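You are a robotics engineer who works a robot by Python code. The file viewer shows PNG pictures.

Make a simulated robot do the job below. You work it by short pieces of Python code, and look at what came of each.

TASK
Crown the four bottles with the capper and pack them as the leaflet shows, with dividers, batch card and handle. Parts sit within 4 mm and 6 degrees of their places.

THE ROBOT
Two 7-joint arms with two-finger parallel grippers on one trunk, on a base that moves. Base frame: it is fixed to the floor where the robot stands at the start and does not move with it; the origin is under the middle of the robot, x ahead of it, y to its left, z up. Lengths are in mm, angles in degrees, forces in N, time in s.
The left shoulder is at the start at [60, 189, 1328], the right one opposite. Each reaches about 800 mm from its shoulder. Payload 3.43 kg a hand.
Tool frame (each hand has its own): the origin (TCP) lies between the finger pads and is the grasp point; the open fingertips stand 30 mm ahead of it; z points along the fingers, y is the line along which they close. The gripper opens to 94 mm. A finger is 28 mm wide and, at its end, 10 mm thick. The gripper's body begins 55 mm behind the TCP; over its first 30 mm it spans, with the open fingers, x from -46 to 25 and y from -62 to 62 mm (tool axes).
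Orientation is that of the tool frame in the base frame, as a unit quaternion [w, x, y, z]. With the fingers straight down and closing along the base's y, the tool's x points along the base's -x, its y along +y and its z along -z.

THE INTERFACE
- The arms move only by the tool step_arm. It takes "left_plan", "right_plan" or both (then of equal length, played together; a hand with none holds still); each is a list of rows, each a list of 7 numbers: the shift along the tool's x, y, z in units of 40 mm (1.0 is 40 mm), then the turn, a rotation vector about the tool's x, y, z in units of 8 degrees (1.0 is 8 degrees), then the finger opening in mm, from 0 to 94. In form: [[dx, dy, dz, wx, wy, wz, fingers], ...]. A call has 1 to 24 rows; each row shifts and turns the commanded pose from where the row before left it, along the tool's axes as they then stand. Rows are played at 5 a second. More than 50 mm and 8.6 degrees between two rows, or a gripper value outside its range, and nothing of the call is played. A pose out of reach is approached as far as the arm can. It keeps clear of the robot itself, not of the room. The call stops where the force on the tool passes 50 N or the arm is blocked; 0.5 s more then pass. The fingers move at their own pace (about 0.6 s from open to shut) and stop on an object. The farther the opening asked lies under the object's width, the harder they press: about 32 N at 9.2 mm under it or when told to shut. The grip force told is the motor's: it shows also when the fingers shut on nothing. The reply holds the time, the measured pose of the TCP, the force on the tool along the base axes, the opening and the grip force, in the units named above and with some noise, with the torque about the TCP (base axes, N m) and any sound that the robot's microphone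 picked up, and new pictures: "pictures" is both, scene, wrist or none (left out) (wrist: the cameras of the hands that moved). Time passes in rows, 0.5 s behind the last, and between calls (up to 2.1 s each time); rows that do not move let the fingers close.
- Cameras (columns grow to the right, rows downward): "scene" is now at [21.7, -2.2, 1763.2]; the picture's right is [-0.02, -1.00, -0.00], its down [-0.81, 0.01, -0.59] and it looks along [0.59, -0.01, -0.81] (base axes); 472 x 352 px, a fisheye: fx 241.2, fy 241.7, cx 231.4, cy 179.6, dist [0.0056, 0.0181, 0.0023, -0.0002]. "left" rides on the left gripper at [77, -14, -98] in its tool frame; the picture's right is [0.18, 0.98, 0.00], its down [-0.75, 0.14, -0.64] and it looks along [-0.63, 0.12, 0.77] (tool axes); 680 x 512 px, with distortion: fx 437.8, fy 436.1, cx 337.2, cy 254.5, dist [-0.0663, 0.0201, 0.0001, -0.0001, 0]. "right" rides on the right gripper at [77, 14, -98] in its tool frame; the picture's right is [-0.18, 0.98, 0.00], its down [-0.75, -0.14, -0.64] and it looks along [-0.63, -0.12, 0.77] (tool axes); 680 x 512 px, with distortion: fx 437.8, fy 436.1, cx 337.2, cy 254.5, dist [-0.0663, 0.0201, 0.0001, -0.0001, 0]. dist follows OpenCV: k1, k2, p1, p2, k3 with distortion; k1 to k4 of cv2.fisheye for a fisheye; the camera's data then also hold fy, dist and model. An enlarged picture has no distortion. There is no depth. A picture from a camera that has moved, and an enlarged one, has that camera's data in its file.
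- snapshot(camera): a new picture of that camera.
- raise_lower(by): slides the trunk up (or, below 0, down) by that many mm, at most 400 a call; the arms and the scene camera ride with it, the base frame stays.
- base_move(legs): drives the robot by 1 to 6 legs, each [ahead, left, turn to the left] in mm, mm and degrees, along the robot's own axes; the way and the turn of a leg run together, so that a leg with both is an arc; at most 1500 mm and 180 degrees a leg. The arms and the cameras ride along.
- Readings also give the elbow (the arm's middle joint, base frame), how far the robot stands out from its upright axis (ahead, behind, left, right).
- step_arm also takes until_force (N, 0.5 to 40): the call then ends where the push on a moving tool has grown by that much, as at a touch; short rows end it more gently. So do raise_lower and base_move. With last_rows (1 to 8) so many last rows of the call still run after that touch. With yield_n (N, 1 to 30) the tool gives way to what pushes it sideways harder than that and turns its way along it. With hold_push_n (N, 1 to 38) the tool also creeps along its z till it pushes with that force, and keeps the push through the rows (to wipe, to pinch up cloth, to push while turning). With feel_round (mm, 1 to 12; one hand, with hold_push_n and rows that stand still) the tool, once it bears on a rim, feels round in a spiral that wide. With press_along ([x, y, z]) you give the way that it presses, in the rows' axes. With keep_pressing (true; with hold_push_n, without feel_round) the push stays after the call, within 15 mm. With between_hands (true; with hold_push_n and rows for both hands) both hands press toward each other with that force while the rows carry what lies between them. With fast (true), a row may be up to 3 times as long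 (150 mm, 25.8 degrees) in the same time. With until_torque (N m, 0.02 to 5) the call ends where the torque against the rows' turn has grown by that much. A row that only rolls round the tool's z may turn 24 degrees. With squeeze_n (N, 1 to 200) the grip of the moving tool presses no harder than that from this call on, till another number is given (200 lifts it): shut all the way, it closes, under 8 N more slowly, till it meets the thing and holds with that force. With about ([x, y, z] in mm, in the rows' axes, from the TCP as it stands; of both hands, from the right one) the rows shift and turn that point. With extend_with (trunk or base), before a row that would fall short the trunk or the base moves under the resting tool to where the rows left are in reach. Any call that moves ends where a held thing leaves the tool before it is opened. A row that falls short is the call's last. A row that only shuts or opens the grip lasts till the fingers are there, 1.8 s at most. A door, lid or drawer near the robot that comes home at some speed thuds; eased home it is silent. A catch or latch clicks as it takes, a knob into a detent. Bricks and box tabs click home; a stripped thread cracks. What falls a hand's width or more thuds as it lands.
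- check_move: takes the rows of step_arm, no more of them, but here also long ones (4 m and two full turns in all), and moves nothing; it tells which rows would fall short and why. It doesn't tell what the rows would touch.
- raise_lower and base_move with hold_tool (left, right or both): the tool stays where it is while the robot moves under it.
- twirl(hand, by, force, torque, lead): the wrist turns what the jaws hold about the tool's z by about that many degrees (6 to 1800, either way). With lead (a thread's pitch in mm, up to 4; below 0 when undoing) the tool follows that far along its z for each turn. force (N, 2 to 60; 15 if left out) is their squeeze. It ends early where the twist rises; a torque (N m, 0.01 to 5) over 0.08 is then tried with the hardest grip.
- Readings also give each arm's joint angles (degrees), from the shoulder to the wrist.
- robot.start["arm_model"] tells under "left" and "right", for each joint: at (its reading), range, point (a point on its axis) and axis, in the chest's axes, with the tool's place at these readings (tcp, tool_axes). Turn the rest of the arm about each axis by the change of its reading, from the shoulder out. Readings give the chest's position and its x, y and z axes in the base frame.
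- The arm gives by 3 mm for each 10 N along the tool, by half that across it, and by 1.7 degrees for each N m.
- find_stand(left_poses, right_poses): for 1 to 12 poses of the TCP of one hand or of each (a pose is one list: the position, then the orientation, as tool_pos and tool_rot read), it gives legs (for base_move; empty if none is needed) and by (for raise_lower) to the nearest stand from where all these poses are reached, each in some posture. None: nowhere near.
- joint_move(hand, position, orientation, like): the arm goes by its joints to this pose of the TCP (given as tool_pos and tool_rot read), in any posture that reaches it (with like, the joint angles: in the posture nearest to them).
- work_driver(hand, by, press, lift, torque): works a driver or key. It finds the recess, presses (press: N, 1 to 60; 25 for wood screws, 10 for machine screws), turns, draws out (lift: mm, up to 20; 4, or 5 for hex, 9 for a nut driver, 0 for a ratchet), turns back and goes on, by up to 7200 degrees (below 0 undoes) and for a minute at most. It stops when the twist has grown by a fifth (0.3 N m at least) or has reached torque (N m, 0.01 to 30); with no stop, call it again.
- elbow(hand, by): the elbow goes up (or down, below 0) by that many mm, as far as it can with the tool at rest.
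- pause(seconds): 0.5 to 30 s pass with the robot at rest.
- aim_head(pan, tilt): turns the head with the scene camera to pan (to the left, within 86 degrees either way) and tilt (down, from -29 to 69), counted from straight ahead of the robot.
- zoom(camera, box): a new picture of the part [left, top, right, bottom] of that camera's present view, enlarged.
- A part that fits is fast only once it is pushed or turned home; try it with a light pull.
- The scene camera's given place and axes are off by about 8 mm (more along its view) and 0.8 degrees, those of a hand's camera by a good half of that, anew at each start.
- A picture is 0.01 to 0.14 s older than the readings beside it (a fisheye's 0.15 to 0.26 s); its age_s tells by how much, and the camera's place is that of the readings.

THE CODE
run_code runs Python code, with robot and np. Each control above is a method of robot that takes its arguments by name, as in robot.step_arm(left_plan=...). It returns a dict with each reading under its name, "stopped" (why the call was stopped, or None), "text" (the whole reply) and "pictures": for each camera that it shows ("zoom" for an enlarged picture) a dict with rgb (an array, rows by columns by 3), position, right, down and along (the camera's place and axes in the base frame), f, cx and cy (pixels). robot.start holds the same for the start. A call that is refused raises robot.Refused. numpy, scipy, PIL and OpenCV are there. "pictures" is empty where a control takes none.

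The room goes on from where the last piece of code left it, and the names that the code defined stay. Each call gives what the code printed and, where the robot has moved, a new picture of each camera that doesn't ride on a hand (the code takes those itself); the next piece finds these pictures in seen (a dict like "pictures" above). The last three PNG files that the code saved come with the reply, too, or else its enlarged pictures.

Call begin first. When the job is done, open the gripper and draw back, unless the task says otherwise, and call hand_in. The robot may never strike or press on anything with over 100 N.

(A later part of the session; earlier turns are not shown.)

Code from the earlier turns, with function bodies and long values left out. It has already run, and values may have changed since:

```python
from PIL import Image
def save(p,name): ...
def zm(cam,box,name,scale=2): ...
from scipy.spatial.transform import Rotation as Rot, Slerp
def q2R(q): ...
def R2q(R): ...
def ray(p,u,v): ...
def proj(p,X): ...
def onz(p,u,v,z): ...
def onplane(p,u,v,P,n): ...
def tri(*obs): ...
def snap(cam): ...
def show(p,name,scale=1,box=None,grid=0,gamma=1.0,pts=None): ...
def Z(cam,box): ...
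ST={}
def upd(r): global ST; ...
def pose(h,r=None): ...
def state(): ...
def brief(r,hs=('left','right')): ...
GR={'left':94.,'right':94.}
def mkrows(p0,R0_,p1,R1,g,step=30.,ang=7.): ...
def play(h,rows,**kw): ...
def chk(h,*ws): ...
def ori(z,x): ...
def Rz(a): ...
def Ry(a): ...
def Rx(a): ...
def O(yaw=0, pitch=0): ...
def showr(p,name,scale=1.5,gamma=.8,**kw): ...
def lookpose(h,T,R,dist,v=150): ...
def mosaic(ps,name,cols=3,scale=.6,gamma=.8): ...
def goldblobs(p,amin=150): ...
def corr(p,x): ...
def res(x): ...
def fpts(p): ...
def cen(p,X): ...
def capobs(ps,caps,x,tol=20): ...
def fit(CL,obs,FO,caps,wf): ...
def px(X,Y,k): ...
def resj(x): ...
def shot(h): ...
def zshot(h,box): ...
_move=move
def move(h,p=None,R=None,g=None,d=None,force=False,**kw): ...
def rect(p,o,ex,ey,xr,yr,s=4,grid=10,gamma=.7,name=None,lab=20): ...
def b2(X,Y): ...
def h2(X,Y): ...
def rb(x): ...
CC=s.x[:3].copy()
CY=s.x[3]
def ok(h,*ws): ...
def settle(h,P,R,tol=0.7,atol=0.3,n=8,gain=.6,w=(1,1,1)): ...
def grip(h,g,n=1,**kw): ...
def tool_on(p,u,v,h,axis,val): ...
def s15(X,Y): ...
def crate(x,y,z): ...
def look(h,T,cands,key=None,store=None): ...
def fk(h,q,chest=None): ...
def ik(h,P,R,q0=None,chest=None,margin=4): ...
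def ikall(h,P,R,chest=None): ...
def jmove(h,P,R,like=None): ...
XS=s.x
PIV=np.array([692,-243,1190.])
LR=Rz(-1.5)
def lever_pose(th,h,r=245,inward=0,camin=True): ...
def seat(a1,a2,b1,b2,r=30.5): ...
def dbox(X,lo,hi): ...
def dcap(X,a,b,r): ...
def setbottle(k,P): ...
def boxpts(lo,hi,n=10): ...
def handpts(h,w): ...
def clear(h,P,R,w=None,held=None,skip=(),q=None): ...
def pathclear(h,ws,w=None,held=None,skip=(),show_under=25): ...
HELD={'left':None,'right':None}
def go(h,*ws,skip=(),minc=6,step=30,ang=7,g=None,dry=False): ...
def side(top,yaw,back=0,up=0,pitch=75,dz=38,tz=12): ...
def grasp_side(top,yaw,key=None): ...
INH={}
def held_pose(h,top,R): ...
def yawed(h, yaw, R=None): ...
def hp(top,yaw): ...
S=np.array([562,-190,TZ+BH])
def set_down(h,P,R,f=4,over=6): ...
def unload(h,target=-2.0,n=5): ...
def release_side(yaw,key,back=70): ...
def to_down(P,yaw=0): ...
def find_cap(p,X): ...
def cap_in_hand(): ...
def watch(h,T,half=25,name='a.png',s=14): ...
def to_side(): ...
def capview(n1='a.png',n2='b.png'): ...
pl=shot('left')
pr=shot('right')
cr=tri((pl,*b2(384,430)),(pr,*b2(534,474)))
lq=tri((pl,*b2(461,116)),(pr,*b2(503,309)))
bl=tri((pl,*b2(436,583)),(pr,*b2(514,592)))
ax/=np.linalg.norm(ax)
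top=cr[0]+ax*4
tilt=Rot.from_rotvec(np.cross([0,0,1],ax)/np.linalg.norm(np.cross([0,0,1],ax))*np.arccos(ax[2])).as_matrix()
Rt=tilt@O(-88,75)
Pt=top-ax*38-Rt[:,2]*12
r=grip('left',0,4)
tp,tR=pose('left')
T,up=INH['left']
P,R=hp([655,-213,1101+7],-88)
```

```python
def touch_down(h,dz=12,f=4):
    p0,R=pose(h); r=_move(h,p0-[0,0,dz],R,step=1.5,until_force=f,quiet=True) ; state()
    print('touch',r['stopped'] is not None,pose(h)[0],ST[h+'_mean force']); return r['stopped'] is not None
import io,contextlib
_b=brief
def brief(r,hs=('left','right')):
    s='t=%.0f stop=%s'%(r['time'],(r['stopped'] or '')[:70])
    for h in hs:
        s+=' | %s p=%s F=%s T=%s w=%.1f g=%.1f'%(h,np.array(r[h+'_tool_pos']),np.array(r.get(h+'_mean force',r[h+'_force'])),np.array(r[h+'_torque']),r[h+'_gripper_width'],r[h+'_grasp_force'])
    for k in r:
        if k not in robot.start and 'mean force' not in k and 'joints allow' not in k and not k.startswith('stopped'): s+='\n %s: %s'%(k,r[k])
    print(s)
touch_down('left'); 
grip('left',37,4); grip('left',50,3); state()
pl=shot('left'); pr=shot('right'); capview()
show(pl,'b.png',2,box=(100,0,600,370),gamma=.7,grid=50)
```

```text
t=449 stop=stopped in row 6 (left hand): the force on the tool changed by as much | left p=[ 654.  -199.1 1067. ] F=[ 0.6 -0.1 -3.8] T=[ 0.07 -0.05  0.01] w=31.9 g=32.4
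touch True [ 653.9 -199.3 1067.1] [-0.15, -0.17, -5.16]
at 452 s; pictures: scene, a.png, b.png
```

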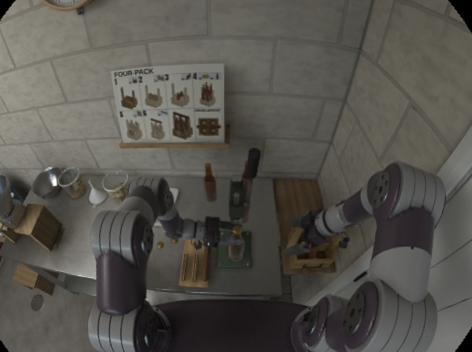

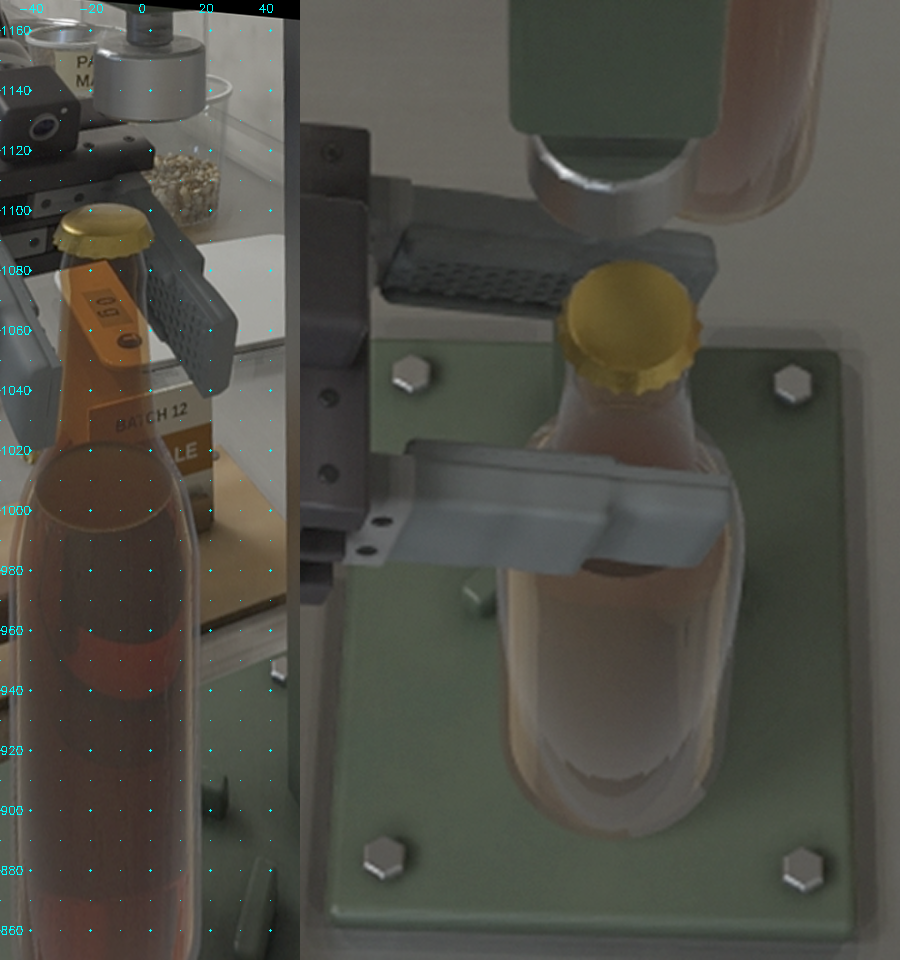

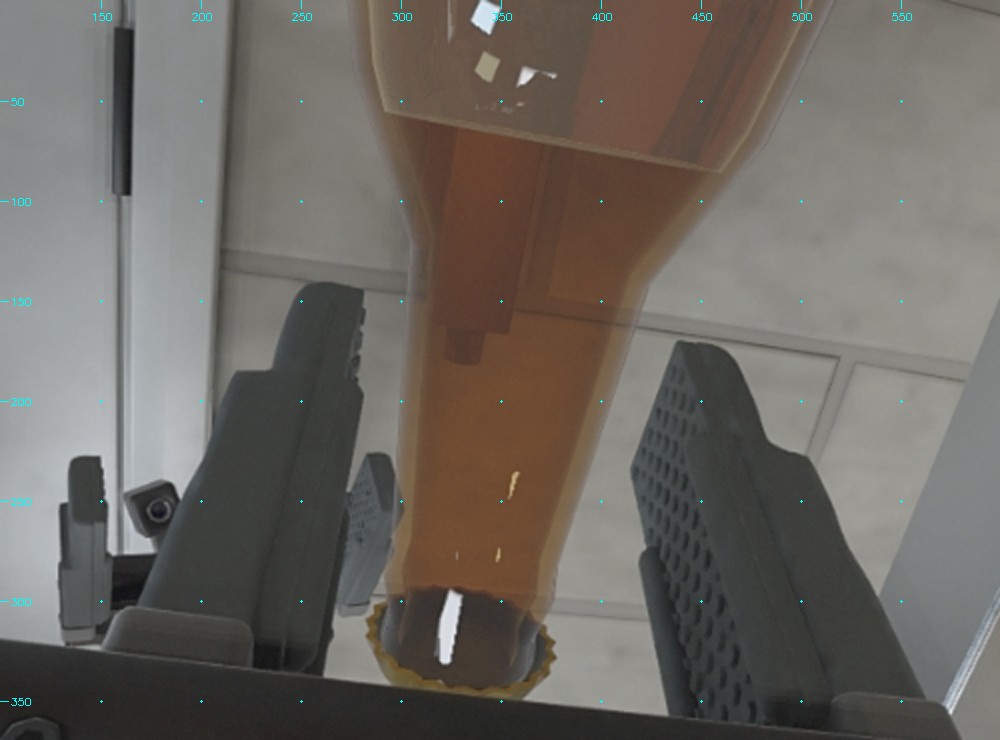

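```python
def crown_px(cam,guess,half=30):
    if cam=='scene': p=corr(snap('scene'),XS)
    else: p=shot(cam)
    u=proj(p,guess)[0]; k=max(half*p['f']/np.linalg.norm(guess-p['position']),30 if cam=='scene' else 45)
    if cam=='scene': k=28; z=corr(Z('scene',[u[0]-k,u[1]-k,u[0]+k,u[1]+k]),XS)
    else: z=zshot(cam,[u[0]-k*1.33,u[1]-k,u[0]+k*1.33,u[1]+k])
    c,A=cen(z,guess); B=[b for b in goldblobs(z,500) if .6<b[2]/A<1.5]
    if not B: print('no crown in',cam,[(round(b[0]),round(b[1]),round(b[2]/A,2)) for b in goldblobs(z,500)]); return None
    b=min(B,key=lambda b:np.hypot(b[0]-c[0],b[1]-c[1])); o=proj(z,guess)[0]-c; print(cam,'area',round(b[2]/A,2))
    return (z,b[0]+o[0],b[1]+o[1])
g=np.array([654,-211,1098.])
o1=crown_px('right',g); o2=crown_px('scene',g)
print(tri(o1,o2),tri(o1,o2,(pl,*b2(461,646))),tri(o1,(pl,*b2(461,646))))
print(onplane(pl,*b2(552,140),[0,-211,0],[0,1,0]),onplane(pl,*b2(461,646),[0,-211,0],[0,1,0]),onz(*o2,1098.5))
print(pose('left')[0]+pose('left')[1]@INH['left'][0])
```

```text
right area 0.91
scene area 1.05
(array([ 653.15, -210.  , 1096.96]), [1.0, 1.0]) (array([ 652.99, -209.95, 1097.34]), [1.0, 1.0, 0.4]) (array([ 653.29, -211.32, 1098.31]), [0.4, 0.4])
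[ 652.28 -211.   1018.13] [ 653.14 -211.   1098.54] [ 651.22 -209.8  1098.5 ]
[ 654.97 -210.92 1101.85]
at 452 s; pictures: 732_zoom.png, 734_zoom.png
```

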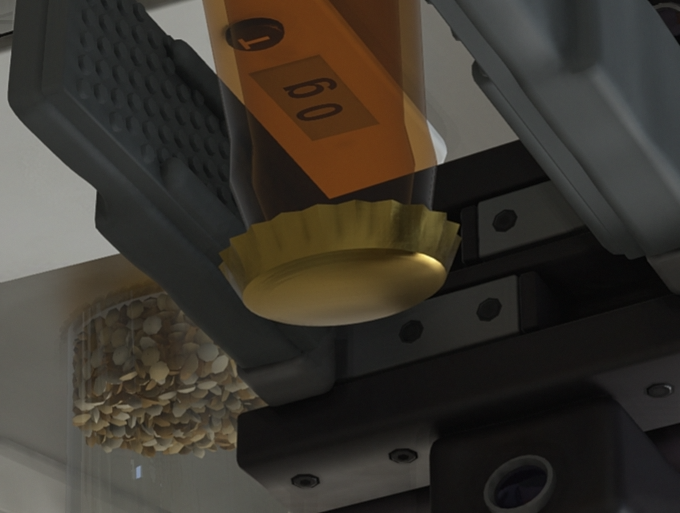

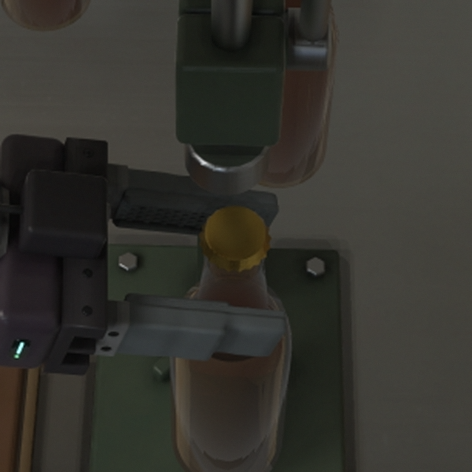

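```python
BELL=np.array([671.6,-207.2,1101.])
grasp_side(np.array([653,-210.5,1101.]),-88,'s')
zg=pose('left')[0][2]
move('left',d=[0,0,3],step=1,quiet=True); state(); brief(ST,['left'])
P,R=hp(BELL+[-4,0,2.3],-88); move('left',P,R,step=3,quiet=True); state(); print(pose('left')[0]-P); brief(ST,['left'])
capview()
```

```text
left clear {'plate': 1, 'table': 14, 'bell': 22} 
Traceback (most recent call last):
  File "code93", line 3, in <module>
    grasp_side(np.array([653,-210.5,1101.]),-88,'s')
    ~~~~~~~~~~^^^^^^^^^^^^^^^^^^^^^^^^^^^^^^^^^^^^^^
  File "code74", line 4, in grasp_side
    go('left',(P,R),skip=('bb%s'%key,'bn%s'%key),step=20); settle('left',P,R,tol=1.0,n=4,w=(1,1,.5),atol=.5)
    ~~^^^^^^^^^^^^^^^^^^^^^^^^^^^^^^^^^^^^^^^^^^^^^^^^^^^
  File "code72", line 51, in go
    if c and min(c.values())<minc: raise RuntimeError('too close')
                                   ^^^^^^^^^^^^^^^^^^^^^^^^^^^^^^^
RuntimeError: too close
at 452 s; pictures: scene
```

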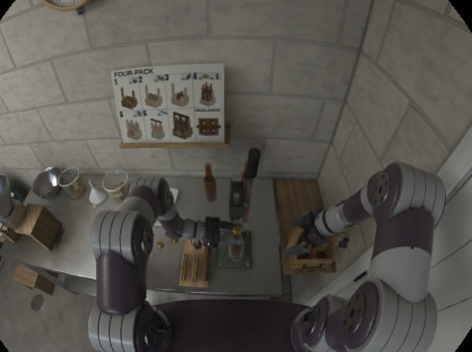

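```python
HELD['left']=None
grasp_side(np.array([653,-210.5,1101.]),-88,'s')
zg=pose('left')[0][2]
move('left',d=[0,0,3],step=1,quiet=True); state(); brief(ST,['left'])
P,R=hp(BELL+[-4,0,2.3],-88); move('left',P,R,step=3,quiet=True); state(); print(pose('left')[0]-P); brief(ST,['left'])
capview()
```

```text
left clear {} 
  at [ 652.8 -199.8 1067.7] [0.1, 62.8, 41.5, 68.6, -89.9, -74.7, 7.1]
settled left 3 err [-0.8   1.22 -0.21] [-0.17  0.08 -0.02]
t=456 stop= | left p=[ 651.9 -197.5 1066.2] F=[-0.45 -0.14  0.24] T=[-0.02  0.03 -0.04] w=31.3 g=31.6
top in tool [-36.98   0.59   3.65]
t=458 stop= | left p=[ 652.1 -199.8 1068. ] F=[-0.29 -0.17 -5.09] T=[0.06 0.   0.02] w=31.3 g=32.0
[0.85 1.5  2.5 ]
t=460 stop= | left p=[ 667.3 -192.7 1071. ] F=[-0.05 -0.38 -5.39] T=[ 0.03  0.04 -0.01] w=31.3 g=32.2
at 460 s; pictures: scene, a.png
```

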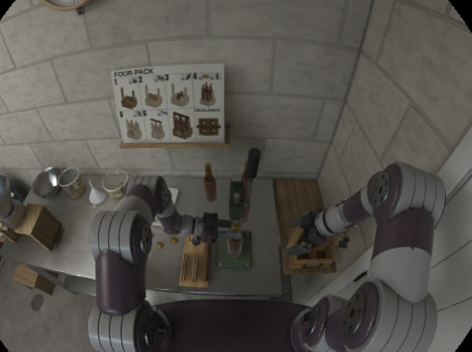

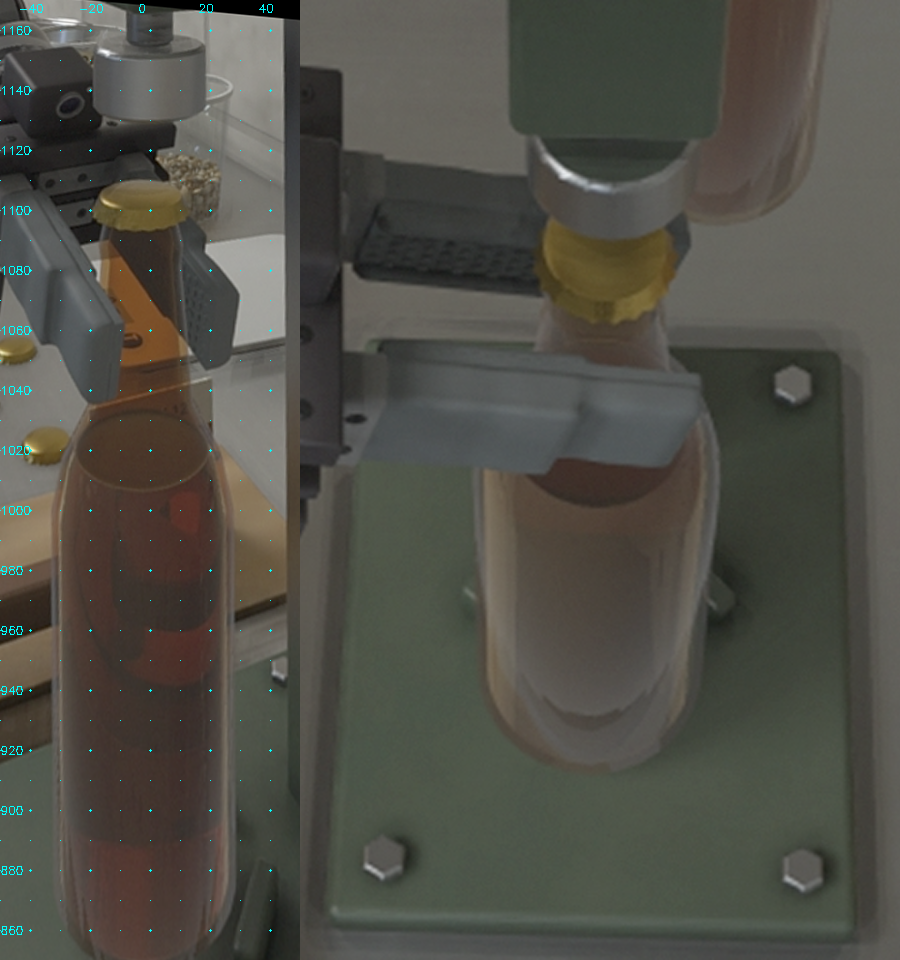

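```python
P,R=hp(BELL+[-4,0,2],-88); settle('left',P,R,tol=1.0,n=8,gain=.5,atol=.5)
P,R=hp(BELL+[-0.7,0,1.5],-88); r=move('left',P,R,step=1,until_force=2.5,quiet=True); state(); print(pose('left')[0]-P); brief(ST,['left'])
touch_down('left',dz=7); print('z vs grasp',pose('left')[0][2]-zg)
capview()
```

```text
settled left 2 err [-0.55 -0.5   0.1 ] [-0.05 -0.01  0.29]
[ 0.25 -0.1  -0.9 ]
t=462 stop= | left p=[ 670.  -194.3 1066.8] F=[-0.18  0.02 -5.33] T=[ 0.05 -0.01 -0.02] w=31.3 g=32.1
t=464 stop=stopped in row 3 (left hand): the force on the tool changed by as much | left p=[ 669.8 -193.2 1067.5] F=[ 0.2  0.5 -5.6] T=[ 0.02 -0.01  0.03] w=31.3 g=31.9
touch True [ 669.9 -192.7 1067.5] [-0.19, 0.06, -4.95]
z vs grasp 1.2999999999999545
at 464 s; pictures: scene, a.png
```

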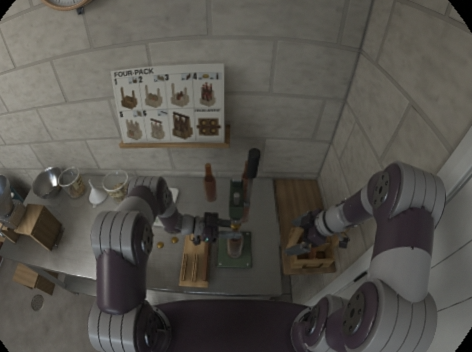

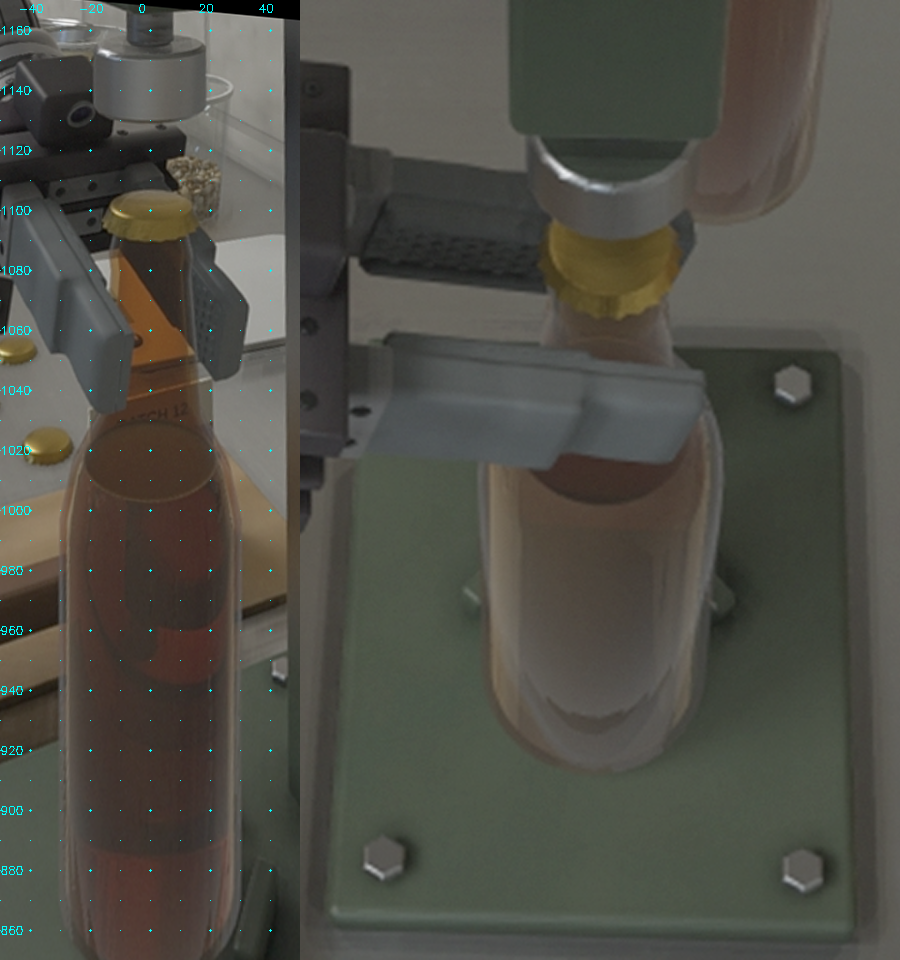

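```python
grip('left',38,5); state(); brief(ST,['left'])
top=release_side(-88,'s',back=80); state()
capview()
a=watch('left',np.array([671.5,-207,1115.]),half=35,s=10,name='b.png')
```

```text
t=466 stop= | left p=[ 669.6 -192.8 1067.4] F=[-0.01 -0.01 -0.29] T=[0.   0.   0.01] w=38.5 g=0.1
at 470 s; pictures: scene, a.png, b.png
```

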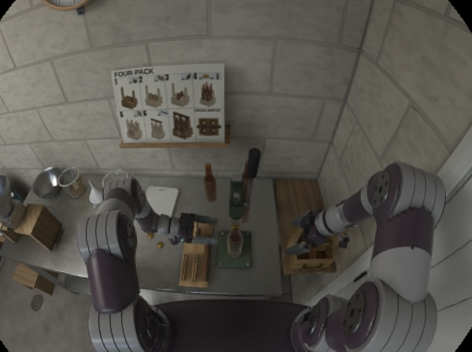

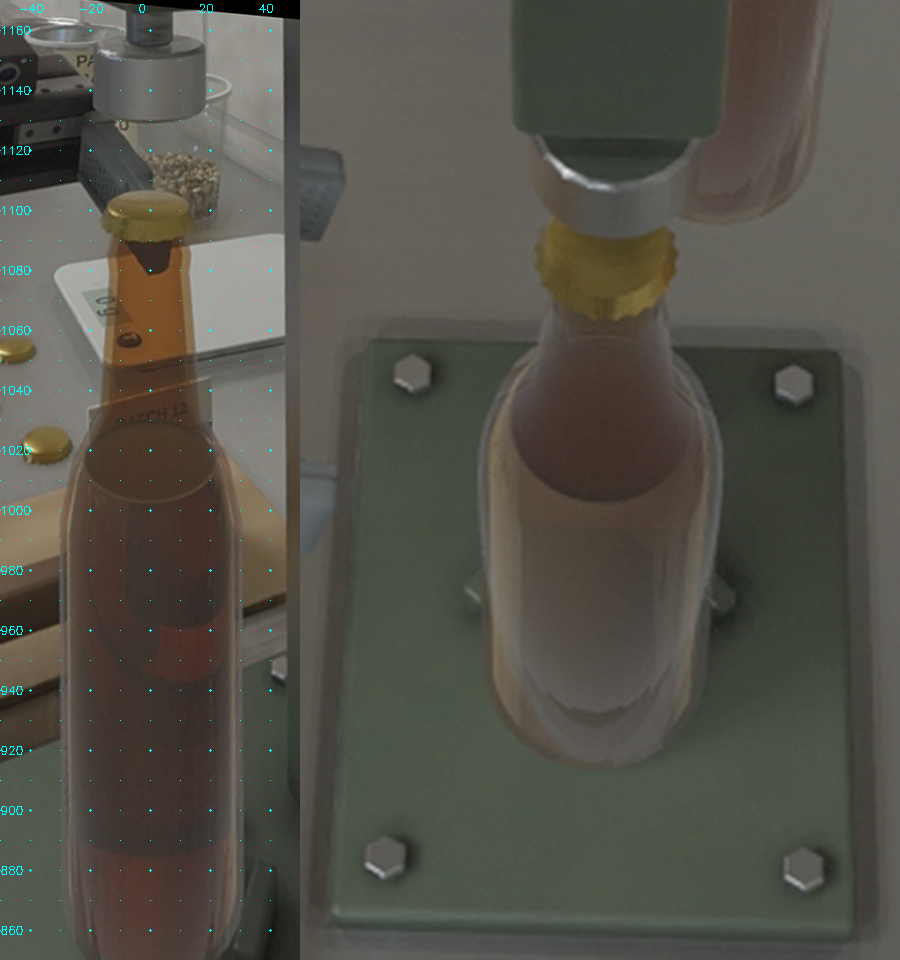

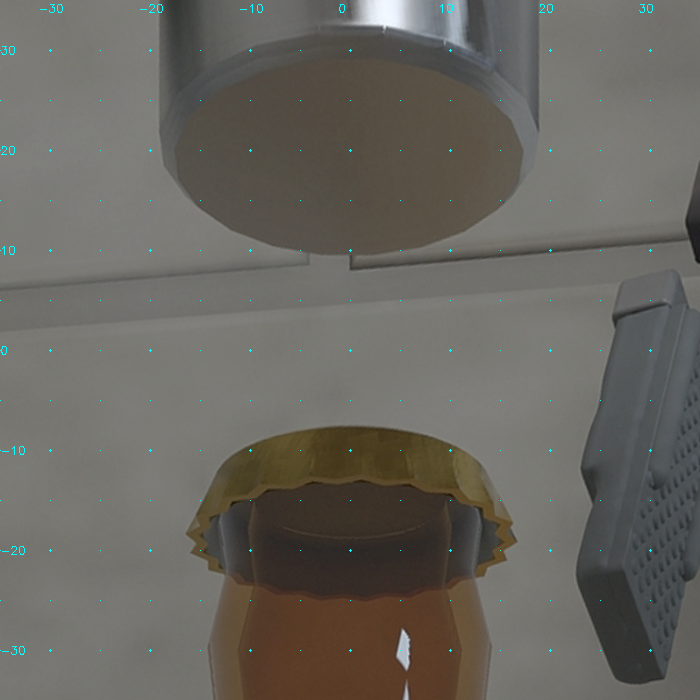

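```python
setbottle('s',BELL)
P0,R0l=lever_pose(12,'left')
pre=(P0+[0,90,0],R0l)
arc=[lever_pose(t,'left') for t in range(22,133,10)]
GR['left']=60
go('left',([620,-80,1200],O(-88,80)),pre,(P0,R0l),*arc,dry=True,skip=('lever',))
print(ST['stands out'],ST['chest position'])
```

```text
left clear {} 
[487.0, 249.0, 322.0, 350.0] [232.5, -188.6, 1385.9]
at 470 s; pictures: scene
```

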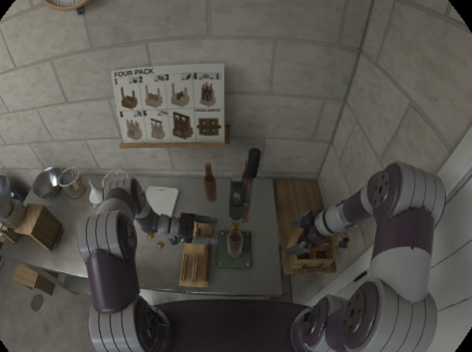

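```python
go('left',([620,-80,1200],O(-88,80)),pre,g=60)
state(); p=shot('left'); show(p,'a.png',2,box=(100,0,600,370),gamma=.7,pts=[P0,PIV+(P0-PIV)*194/245,PIV+(P0-PIV)*284/245])
go('left',(P0,R0l),skip=('lever',),step=20); grip('left',38,3); state(); brief(ST,['left'])
p=shot('left'); show(p,'b.png',2,box=(100,0,600,370),gamma=.7)
```

```text
left clear {} 
  at [ 642.6 -154.  1428.2] [8.8, 13.3, 31.6, 99.4, -98.3, -96.0, 23.1]
left clear {} 
  at [ 641.1 -241.4 1429.9] [-5.3, 12.7, 31.7, 100.1, -86.7, -87.8, 23.3]
t=478 stop= | left p=[ 641.2 -241.4 1430.3] F=[-0.14  0.12  0.23] T=[-0.01 -0.01 -0.03] w=37.3 g=0.1
at 478 s; pictures: scene, a.png, b.png
```

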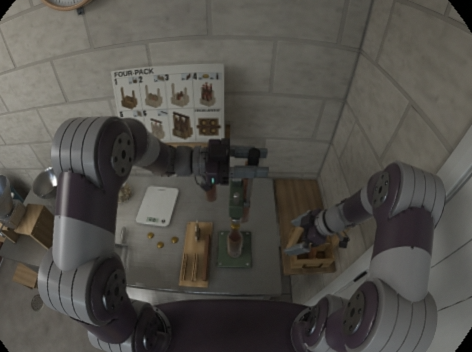

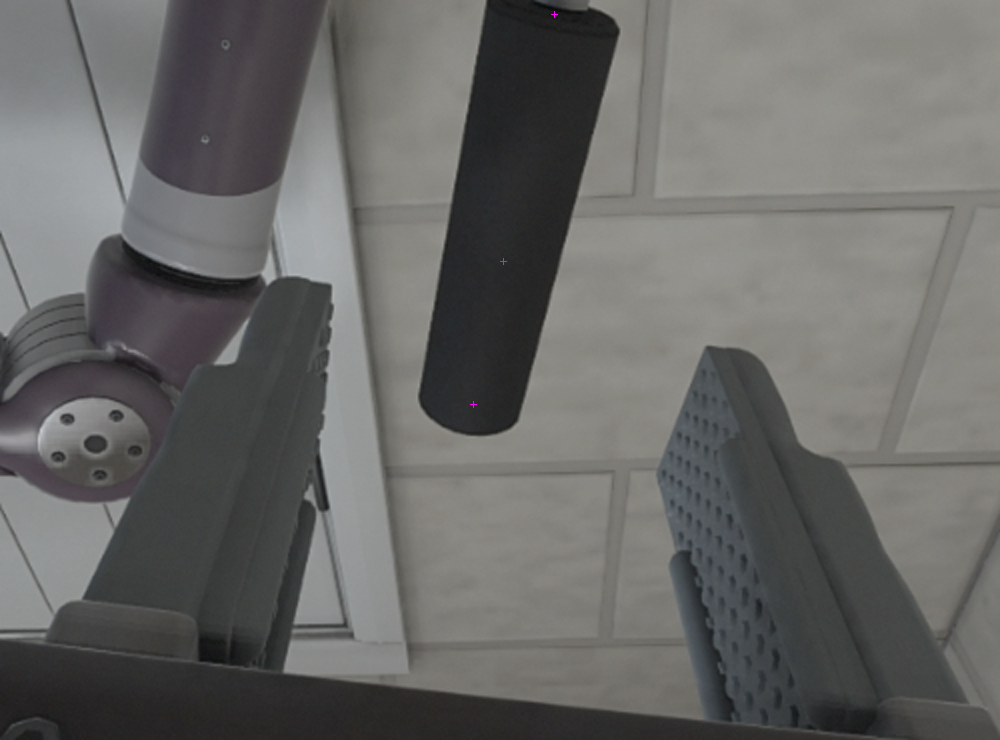

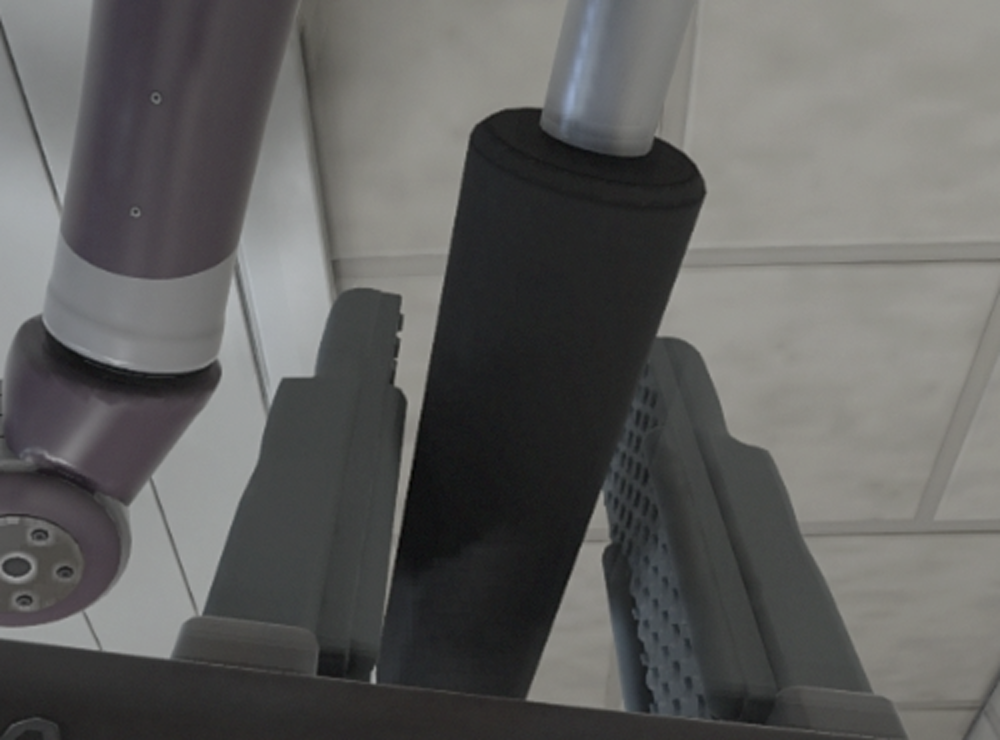

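```python
def lever_th():
    p=LR.T@(pose('left')[0]-PIV); return np.degrees(np.arctan2(-p[0],p[2]))
def swing(to,dth=4,**kw):
    t0=lever_th(); n=max(1,int(np.ceil(abs(to-t0)/dth))); p0,R0_=pose('left'); rows=[]
    for t in np.linspace(t0,to,n+1)[1:]:
        P,R=lever_pose(t,'left'); rows+=mkrows(p0,R0_,P,R,GR['left'],45,8.4); p0,R0_=P,R
    r=play('left',rows,**kw); txt=[k+': '+str(r[k]) for k in r if k not in robot.start and 'mean force' not in k and 'joints allow' not in k]
    state(); t=np.radians(lever_th()); F=LR.T@np.array(ST['left_mean force'])
    print('th %.1f  Ft %.1f Fr %.1f Fy %.1f w %.1f'%(lever_th(),-F@[-np.cos(t),0,-np.sin(t)],F@[-np.sin(t),0,np.cos(t)],F[1],ST['left_gripper_width']),txt); return r
BW=np.array([671.5,-207,1115.])
ims=[watch('right',BW,half=35,s=6,name=None)]
for t in (40,60):
    swing(t,until_force=10); ims.append(watch('right',BW,half=35,s=6,name=None))
Image.fromarray(np.hstack(ims)).save('a.png')
p=shot('left'); show(p,'b.png',1.2,box=(100,0,600,370),gamma=.7)
```

```text
th 39.8  Ft 1.5 Fr -0.3 Fy -0.6 w 38.1 []
th 60.3  Ft 2.0 Fr -0.0 Fy -0.1 w 37.8 []
at 488 s; pictures: scene, a.png, b.png
```

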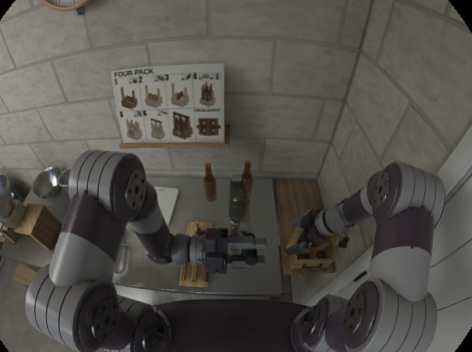

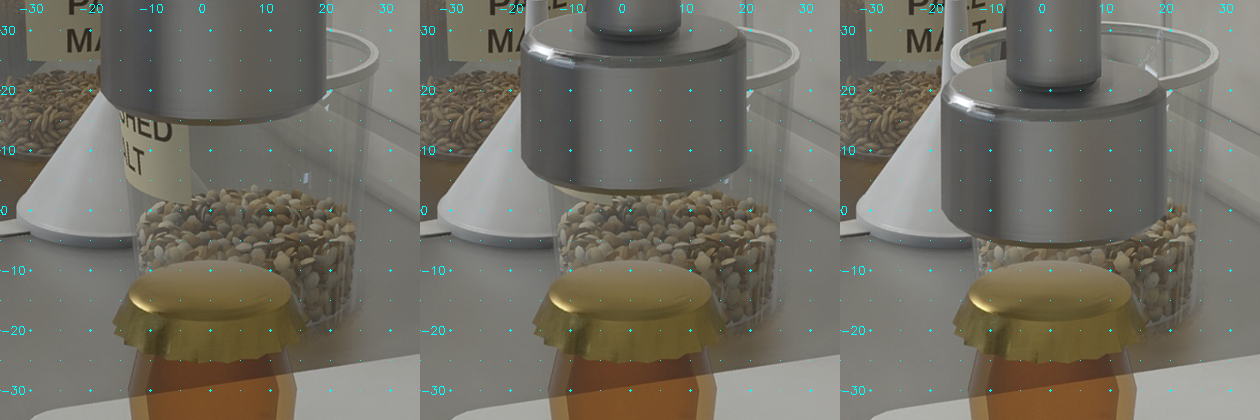

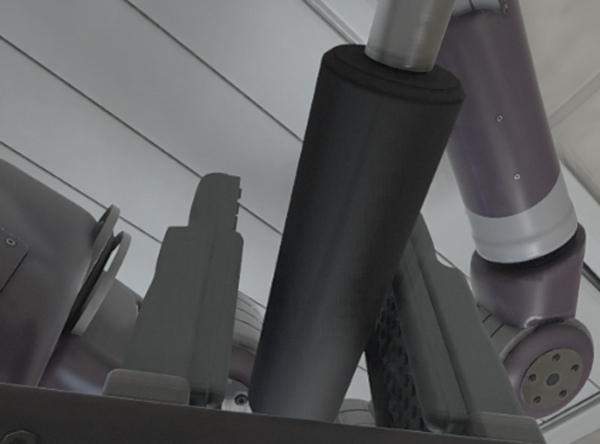

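```python
ims=[]
swing(86,until_force=10); ims.append(watch('right',BW-[0,0,10],half=35,s=6,name=None))
swing(100,dth=1,until_force=8); ims.append(watch('right',BW-[0,0,10],half=35,s=6,name=None))
Image.fromarray(np.hstack(ims)).save('a.png')
```

```text
th 86.5  Ft 2.4 Fr -0.6 Fy -0.4 w 38.1 []
th 92.6  Ft 7.4 Fr -0.5 Fy 0.8 w 38.9 ["stopped in row 9 (left hand): the force on the tool changed by as much as was asked; the commanded pose now lies on the row's line, as far along as the tool got"]
at 497 s; pictures: scene, a.png
```

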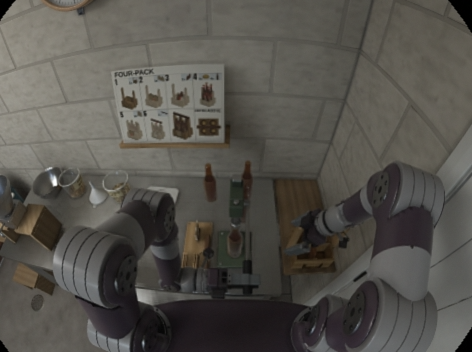

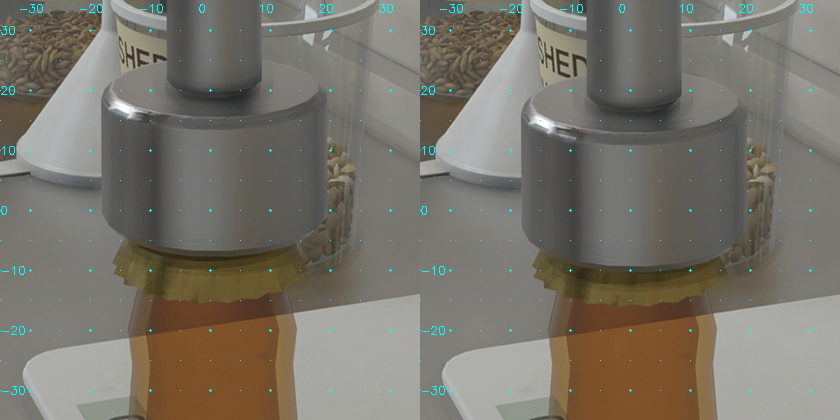

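```python
ims=[]
for i in range(3):
    r=swing(lever_th()+1.0,dth=.5); ims.append(watch('right',BW-[0,0,10],half=25,s=8,name=None))
    if ST['left_mean force'][2]>22 or 'sound' in r['text']: break
print(r['text'][-600:])
Image.fromarray(np.hstack(ims)).save('a.png')
```

```text
th 93.3  Ft 13.4 Fr -3.1 Fy 2.6 w 40.0 []
th 94.0  Ft 19.3 Fr -5.2 Fy 2.9 w 40.7 []
th 94.6  Ft 26.1 Fr -7.8 Fy 4.8 w 42.1 []
right_tool_rot: [0.211, -0.555, 0.79, 0.15]
right_force: [-0.7, -0.2, 0.0]
right_torque: [0.0, 0.01, 0.03]
right_gripper_width: 93.8
right_grasp_force: 0.0
right_joint angles: [21.8, -5.0, 68.2, 93.3, 54.1, 38.3, -139.7]
right_elbow: [420.2, -432.3, 1587.5]
left joints allow a turn about the tool's z of: [60.0, -180.0]
trunk travel left (down, up): [-960.0, 30.0]
robot x, y, heading: [228.7, -195.1, -0.1]
stands out: [422.0, 249.0, 266.0, 350.0]
chest position: [232.1, -189.3, 1389.9]
chest axes: [[1.0, -0.0037, -0.001], [0.0037, 1.0, -0.0005], [0.001, 0.0005, 1.0]]
head pan, tilt: [0.1, 49.9]
at 501 s; pictures: scene, a.png
```

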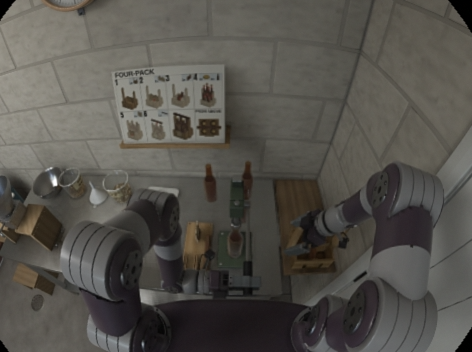

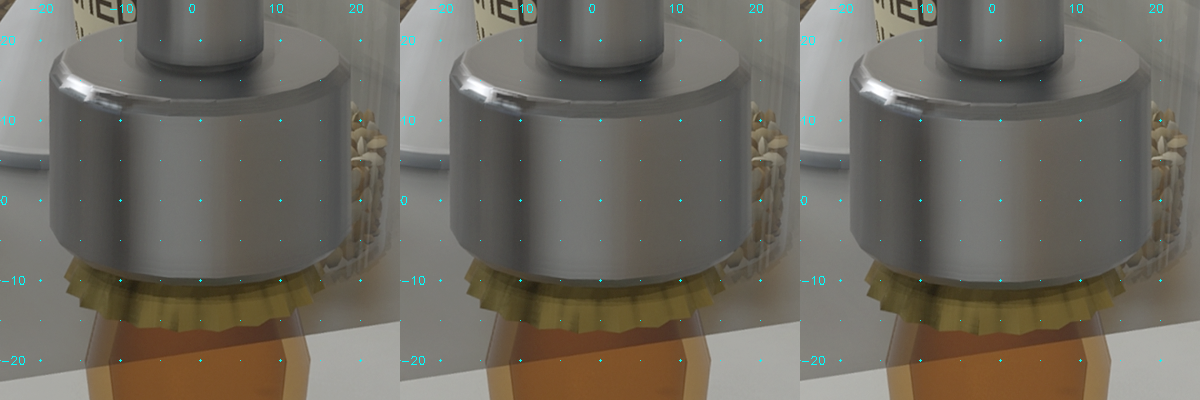

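```python
LOG=[]
_upd=upd
def upd(r):
    global ST
    ST=r
    for ln in r['text'].split('\n'):
        k=ln.split(':')[0]
        if k not in robot.start and 'mean force' not in k and 'joints allow' not in k and not k.startswith('stopped'): print('>>',ln); LOG.append((r['time'],ln))
    return r
ims=[]
for i in range(3):
    n=len(LOG); r=swing(lever_th()+0.8,dth=.4); ims.append(watch('right',BW-[0,0,10],half=25,s=8,name=None))
    if np.linalg.norm(ST['left_mean force'])>39 or len(LOG)>n: break
Image.fromarray(np.hstack(ims)).save('a.png')
```

```text
th 94.7  Ft 30.4 Fr -5.7 Fy 4.6 w 42.6 []
>> heard: snap
>> stops so far: 1, the hardest at 65 N
>> stops so far: 1, the hardest at 65 N
th 93.1  Ft 19.2 Fr -1.4 Fy 2.4 w 50.4 ['heard: snap', 'stops so far: 1, the hardest at 65 N', 'stopped in row 2 (left hand): the force on the tool passed its limit at 65 N (the readings are from after the stop); the commanded pose is now the measured one']
at 503 s; hardest force stop 65 N; pictures: scene, a.png
```

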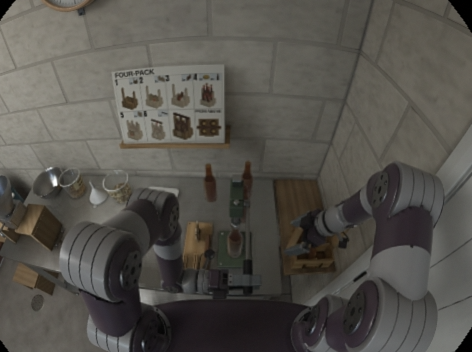

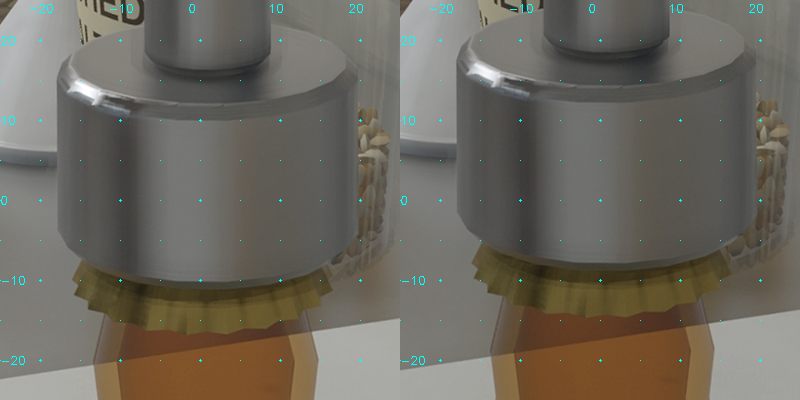

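```python
swing(84,dth=2); a=watch('right',BW-[0,0,10],half=25,s=12,name=None)
swing(11.5,dth=4); b=watch('right',BW-[0,0,10],half=25,s=12,name=None)
Image.fromarray(np.hstack([a,b])).save('a.png')
grip('left',60,3); state(); p=shot('left'); show(p,'b.png',1.2,box=(100,0,600,370),gamma=.7)
```

```text
>> stops so far: 1, the hardest at 65 N
>> stops so far: 1, the hardest at 65 N
th 85.1  Ft 3.2 Fr 0.3 Fy -0.9 w 37.9 ['stops so far: 1, the hardest at 65 N']
>> stops so far: 1, the hardest at 65 N
>> stops so far: 1, the hardest at 65 N
th 11.8  Ft -1.8 Fr -0.2 Fy -0.4 w 37.5 ['stops so far: 1, the hardest at 65 N']
>> stops so far: 1, the hardest at 65 N
>> stops so far: 1, the hardest at 65 N
at 512 s; pictures: scene, a.png, b.png
```

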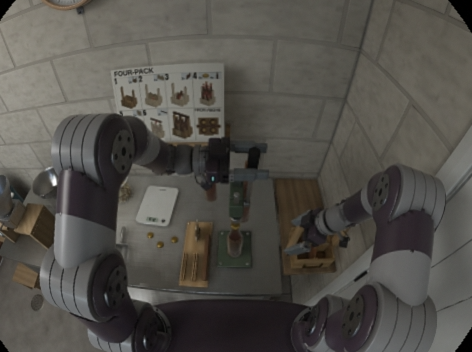

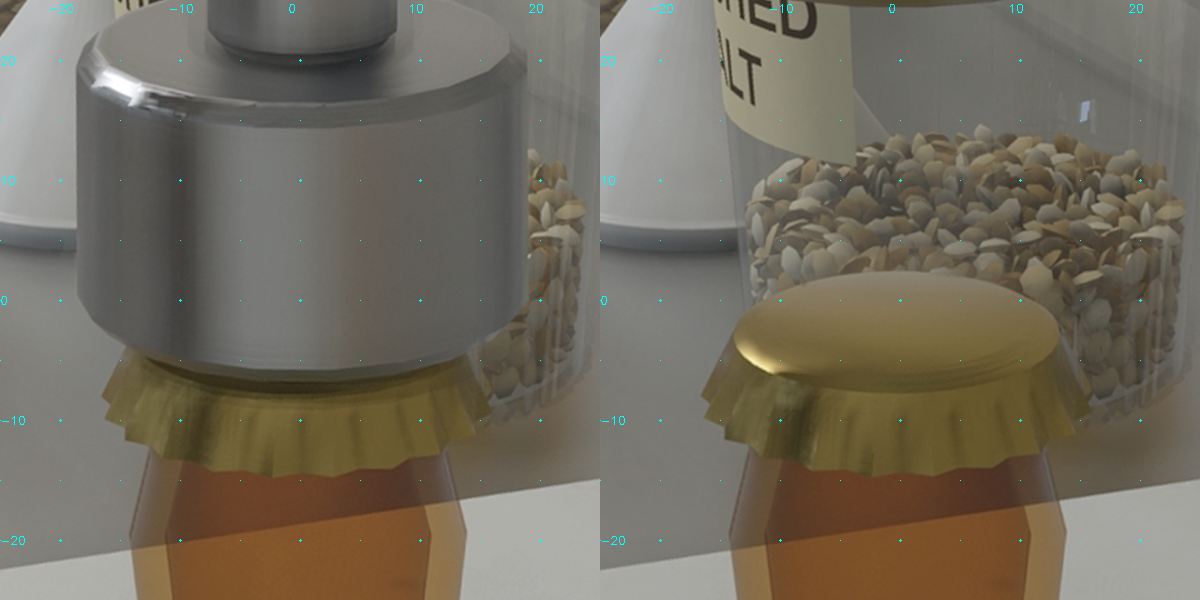

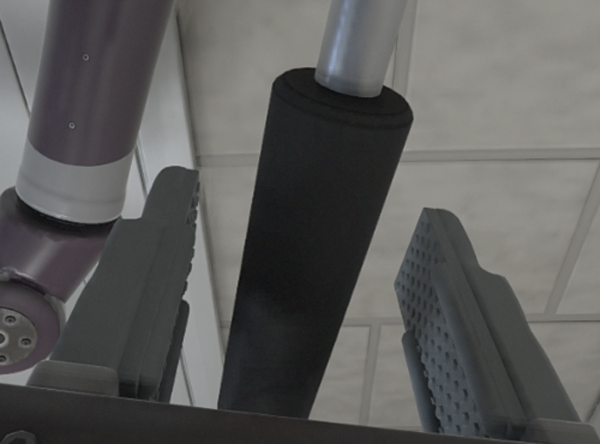

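```python
def upd(r):
    global ST
    ST=r
    for ln in r['text'].split('\n'):
        k=ln.split(':')[0]
        if k not in robot.start and 'mean force' not in k and 'joints allow' not in k and not k.startswith('stop'): print('>>',ln); LOG.append((r['time'],ln))
    return r
def brief(r,hs=('left','right')):
    s='t=%.0f stop=%s'%(r['time'],(r['stopped'] or '')[:70])
    for h in hs:
        s+=' | %s p=%s F=%s T=%s w=%.1f g=%.1f'%(h,np.array(r[h+'_tool_pos']),np.array(r.get(h+'_mean force',r[h+'_force'])),np.array(r[h+'_torque']),r[h+'_gripper_width'],r[h+'_grasp_force'])
    print(s)
def leave_lever():
    go('left',pre,skip=('lever',),step=20)
    go('left',([620,-80,1200],O(-88,80)),side(BELL,-88,80),g=66)
def take_out():
    grasp_side(BELL,-88,'s')
    move('left',d=[-3,0,3],step=1.5,quiet=True)
    go('left',hp([650,-207,1106],-88),hp([566,-195,1106],-88),hp(S+[0,0,6],-88),step=10,skip=('plate','table'),minc=0)
    touch_down('left',dz=14); grip('left',38,5)
    top=release_side(-88,'s',back=90); print('top',top); return top
leave_lever(); topS=take_out()
state(); p=shot('left'); show(p,'a.png',1.5,box=(100,0,600,370),gamma=.7,pts=[topS,topS-[0,0,82]])
```

```text
left clear {} 
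  at [ 643.4 -150.9 1427.1] [9.1, 15.2, 28.3, 100.9, -98.4, -96.1, 23.6]
left clear {} 
  at [ 666.6 -114.  1066.7] [13.3, 66.7, 34.9, 68.0, -103.7, -77.4, 10.6]
left clear {'column': 7} 
  at [ 670.4 -195.6 1066.7] [0.8, 65.3, 36.4, 69.1, -90.8, -74.5, 9.4]
settled left 1 err [-0.5   0.12  0.49] [-0.   -0.01  0.25]
t=521 stop= | left p=[ 671.6 -194.7 1068.1] F=[-0.46 -0.53  0.23] T=[-0.02 -0.03  0.  ] w=31.3 g=31.6
top in tool [-35.01  -0.53   3.58]
left clear {'bell': 18} 
  at [ 562.6 -177.4 1062.4] [4.9, 57.5, 49.5, 82.9, -89.5, -74.4, -10.6]
t=528 stop=stopped in row 7 (left hand): the force on the tool changed by as much | left p=[ 563.4 -178.8 1053.3] F=[-0.8  0.4 -5.9] T=[0.05 0.01 0.02] w=31.3 g=32.0
touch True [ 563.2 -178.3 1053.1] [-0.06, -0.14, -5.03]
top [ 563.12 -190.96 1086.04]
at 534 s; pictures: scene, a.png
```

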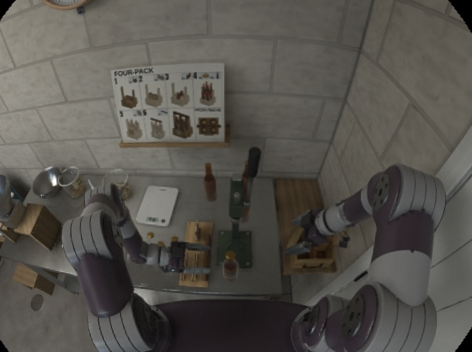

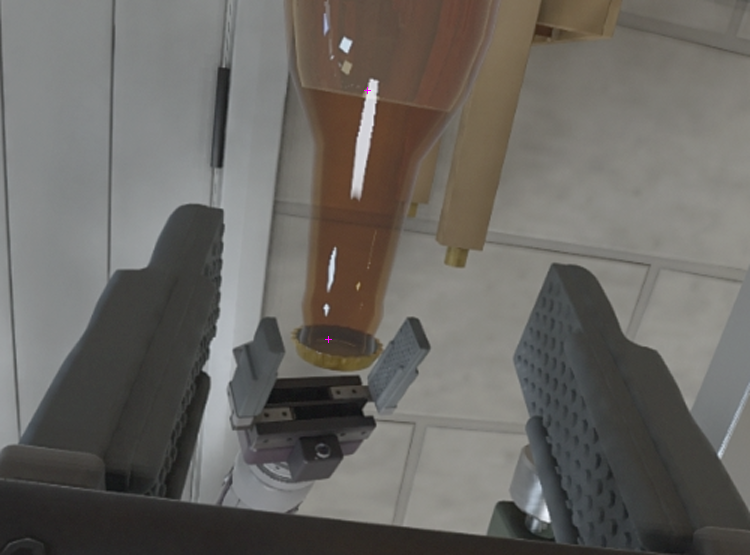

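```python
go('left',([570,-20,1130],O(-88,65)),([560,80,1200],O(-85,45)))
go('right',([560,-450,1200],O(20,10)),([590,-510,1180],O(0,0)),g=94)
def crate_view():
    state(); p=zshot('right',[180,0,490,235]); return rect(p,CC,-Rz(CY)[:,1],Rz(CY)[:,0],(-100,100),(-95,90),4,gamma=.6),p
a,_=crate_view()
go('right',([625,-505,1160],O(0,-4))); b,_=crate_view()
Image.fromarray(np.hstack([a,b])).save('a.png')
```

```text
left clear {} 
  at [ 558.9   79.5 1200. ] [41.9, 23.1, 34.0, 102.8, -138.2, -58.9, 18.7]
right clear {} 
  at [ 588.3 -509.4 1178.9] [23.7, 26.3, 14.1, 119.2, 0.8, 20.5, -24.5]
right clear {'postL': 24} 
  at [ 624.4 -504.8 1159. ] [19.6, 34.8, 12.3, 109.3, -2.6, 27.6, -17.8]
at 543 s; pictures: scene, a.png
```

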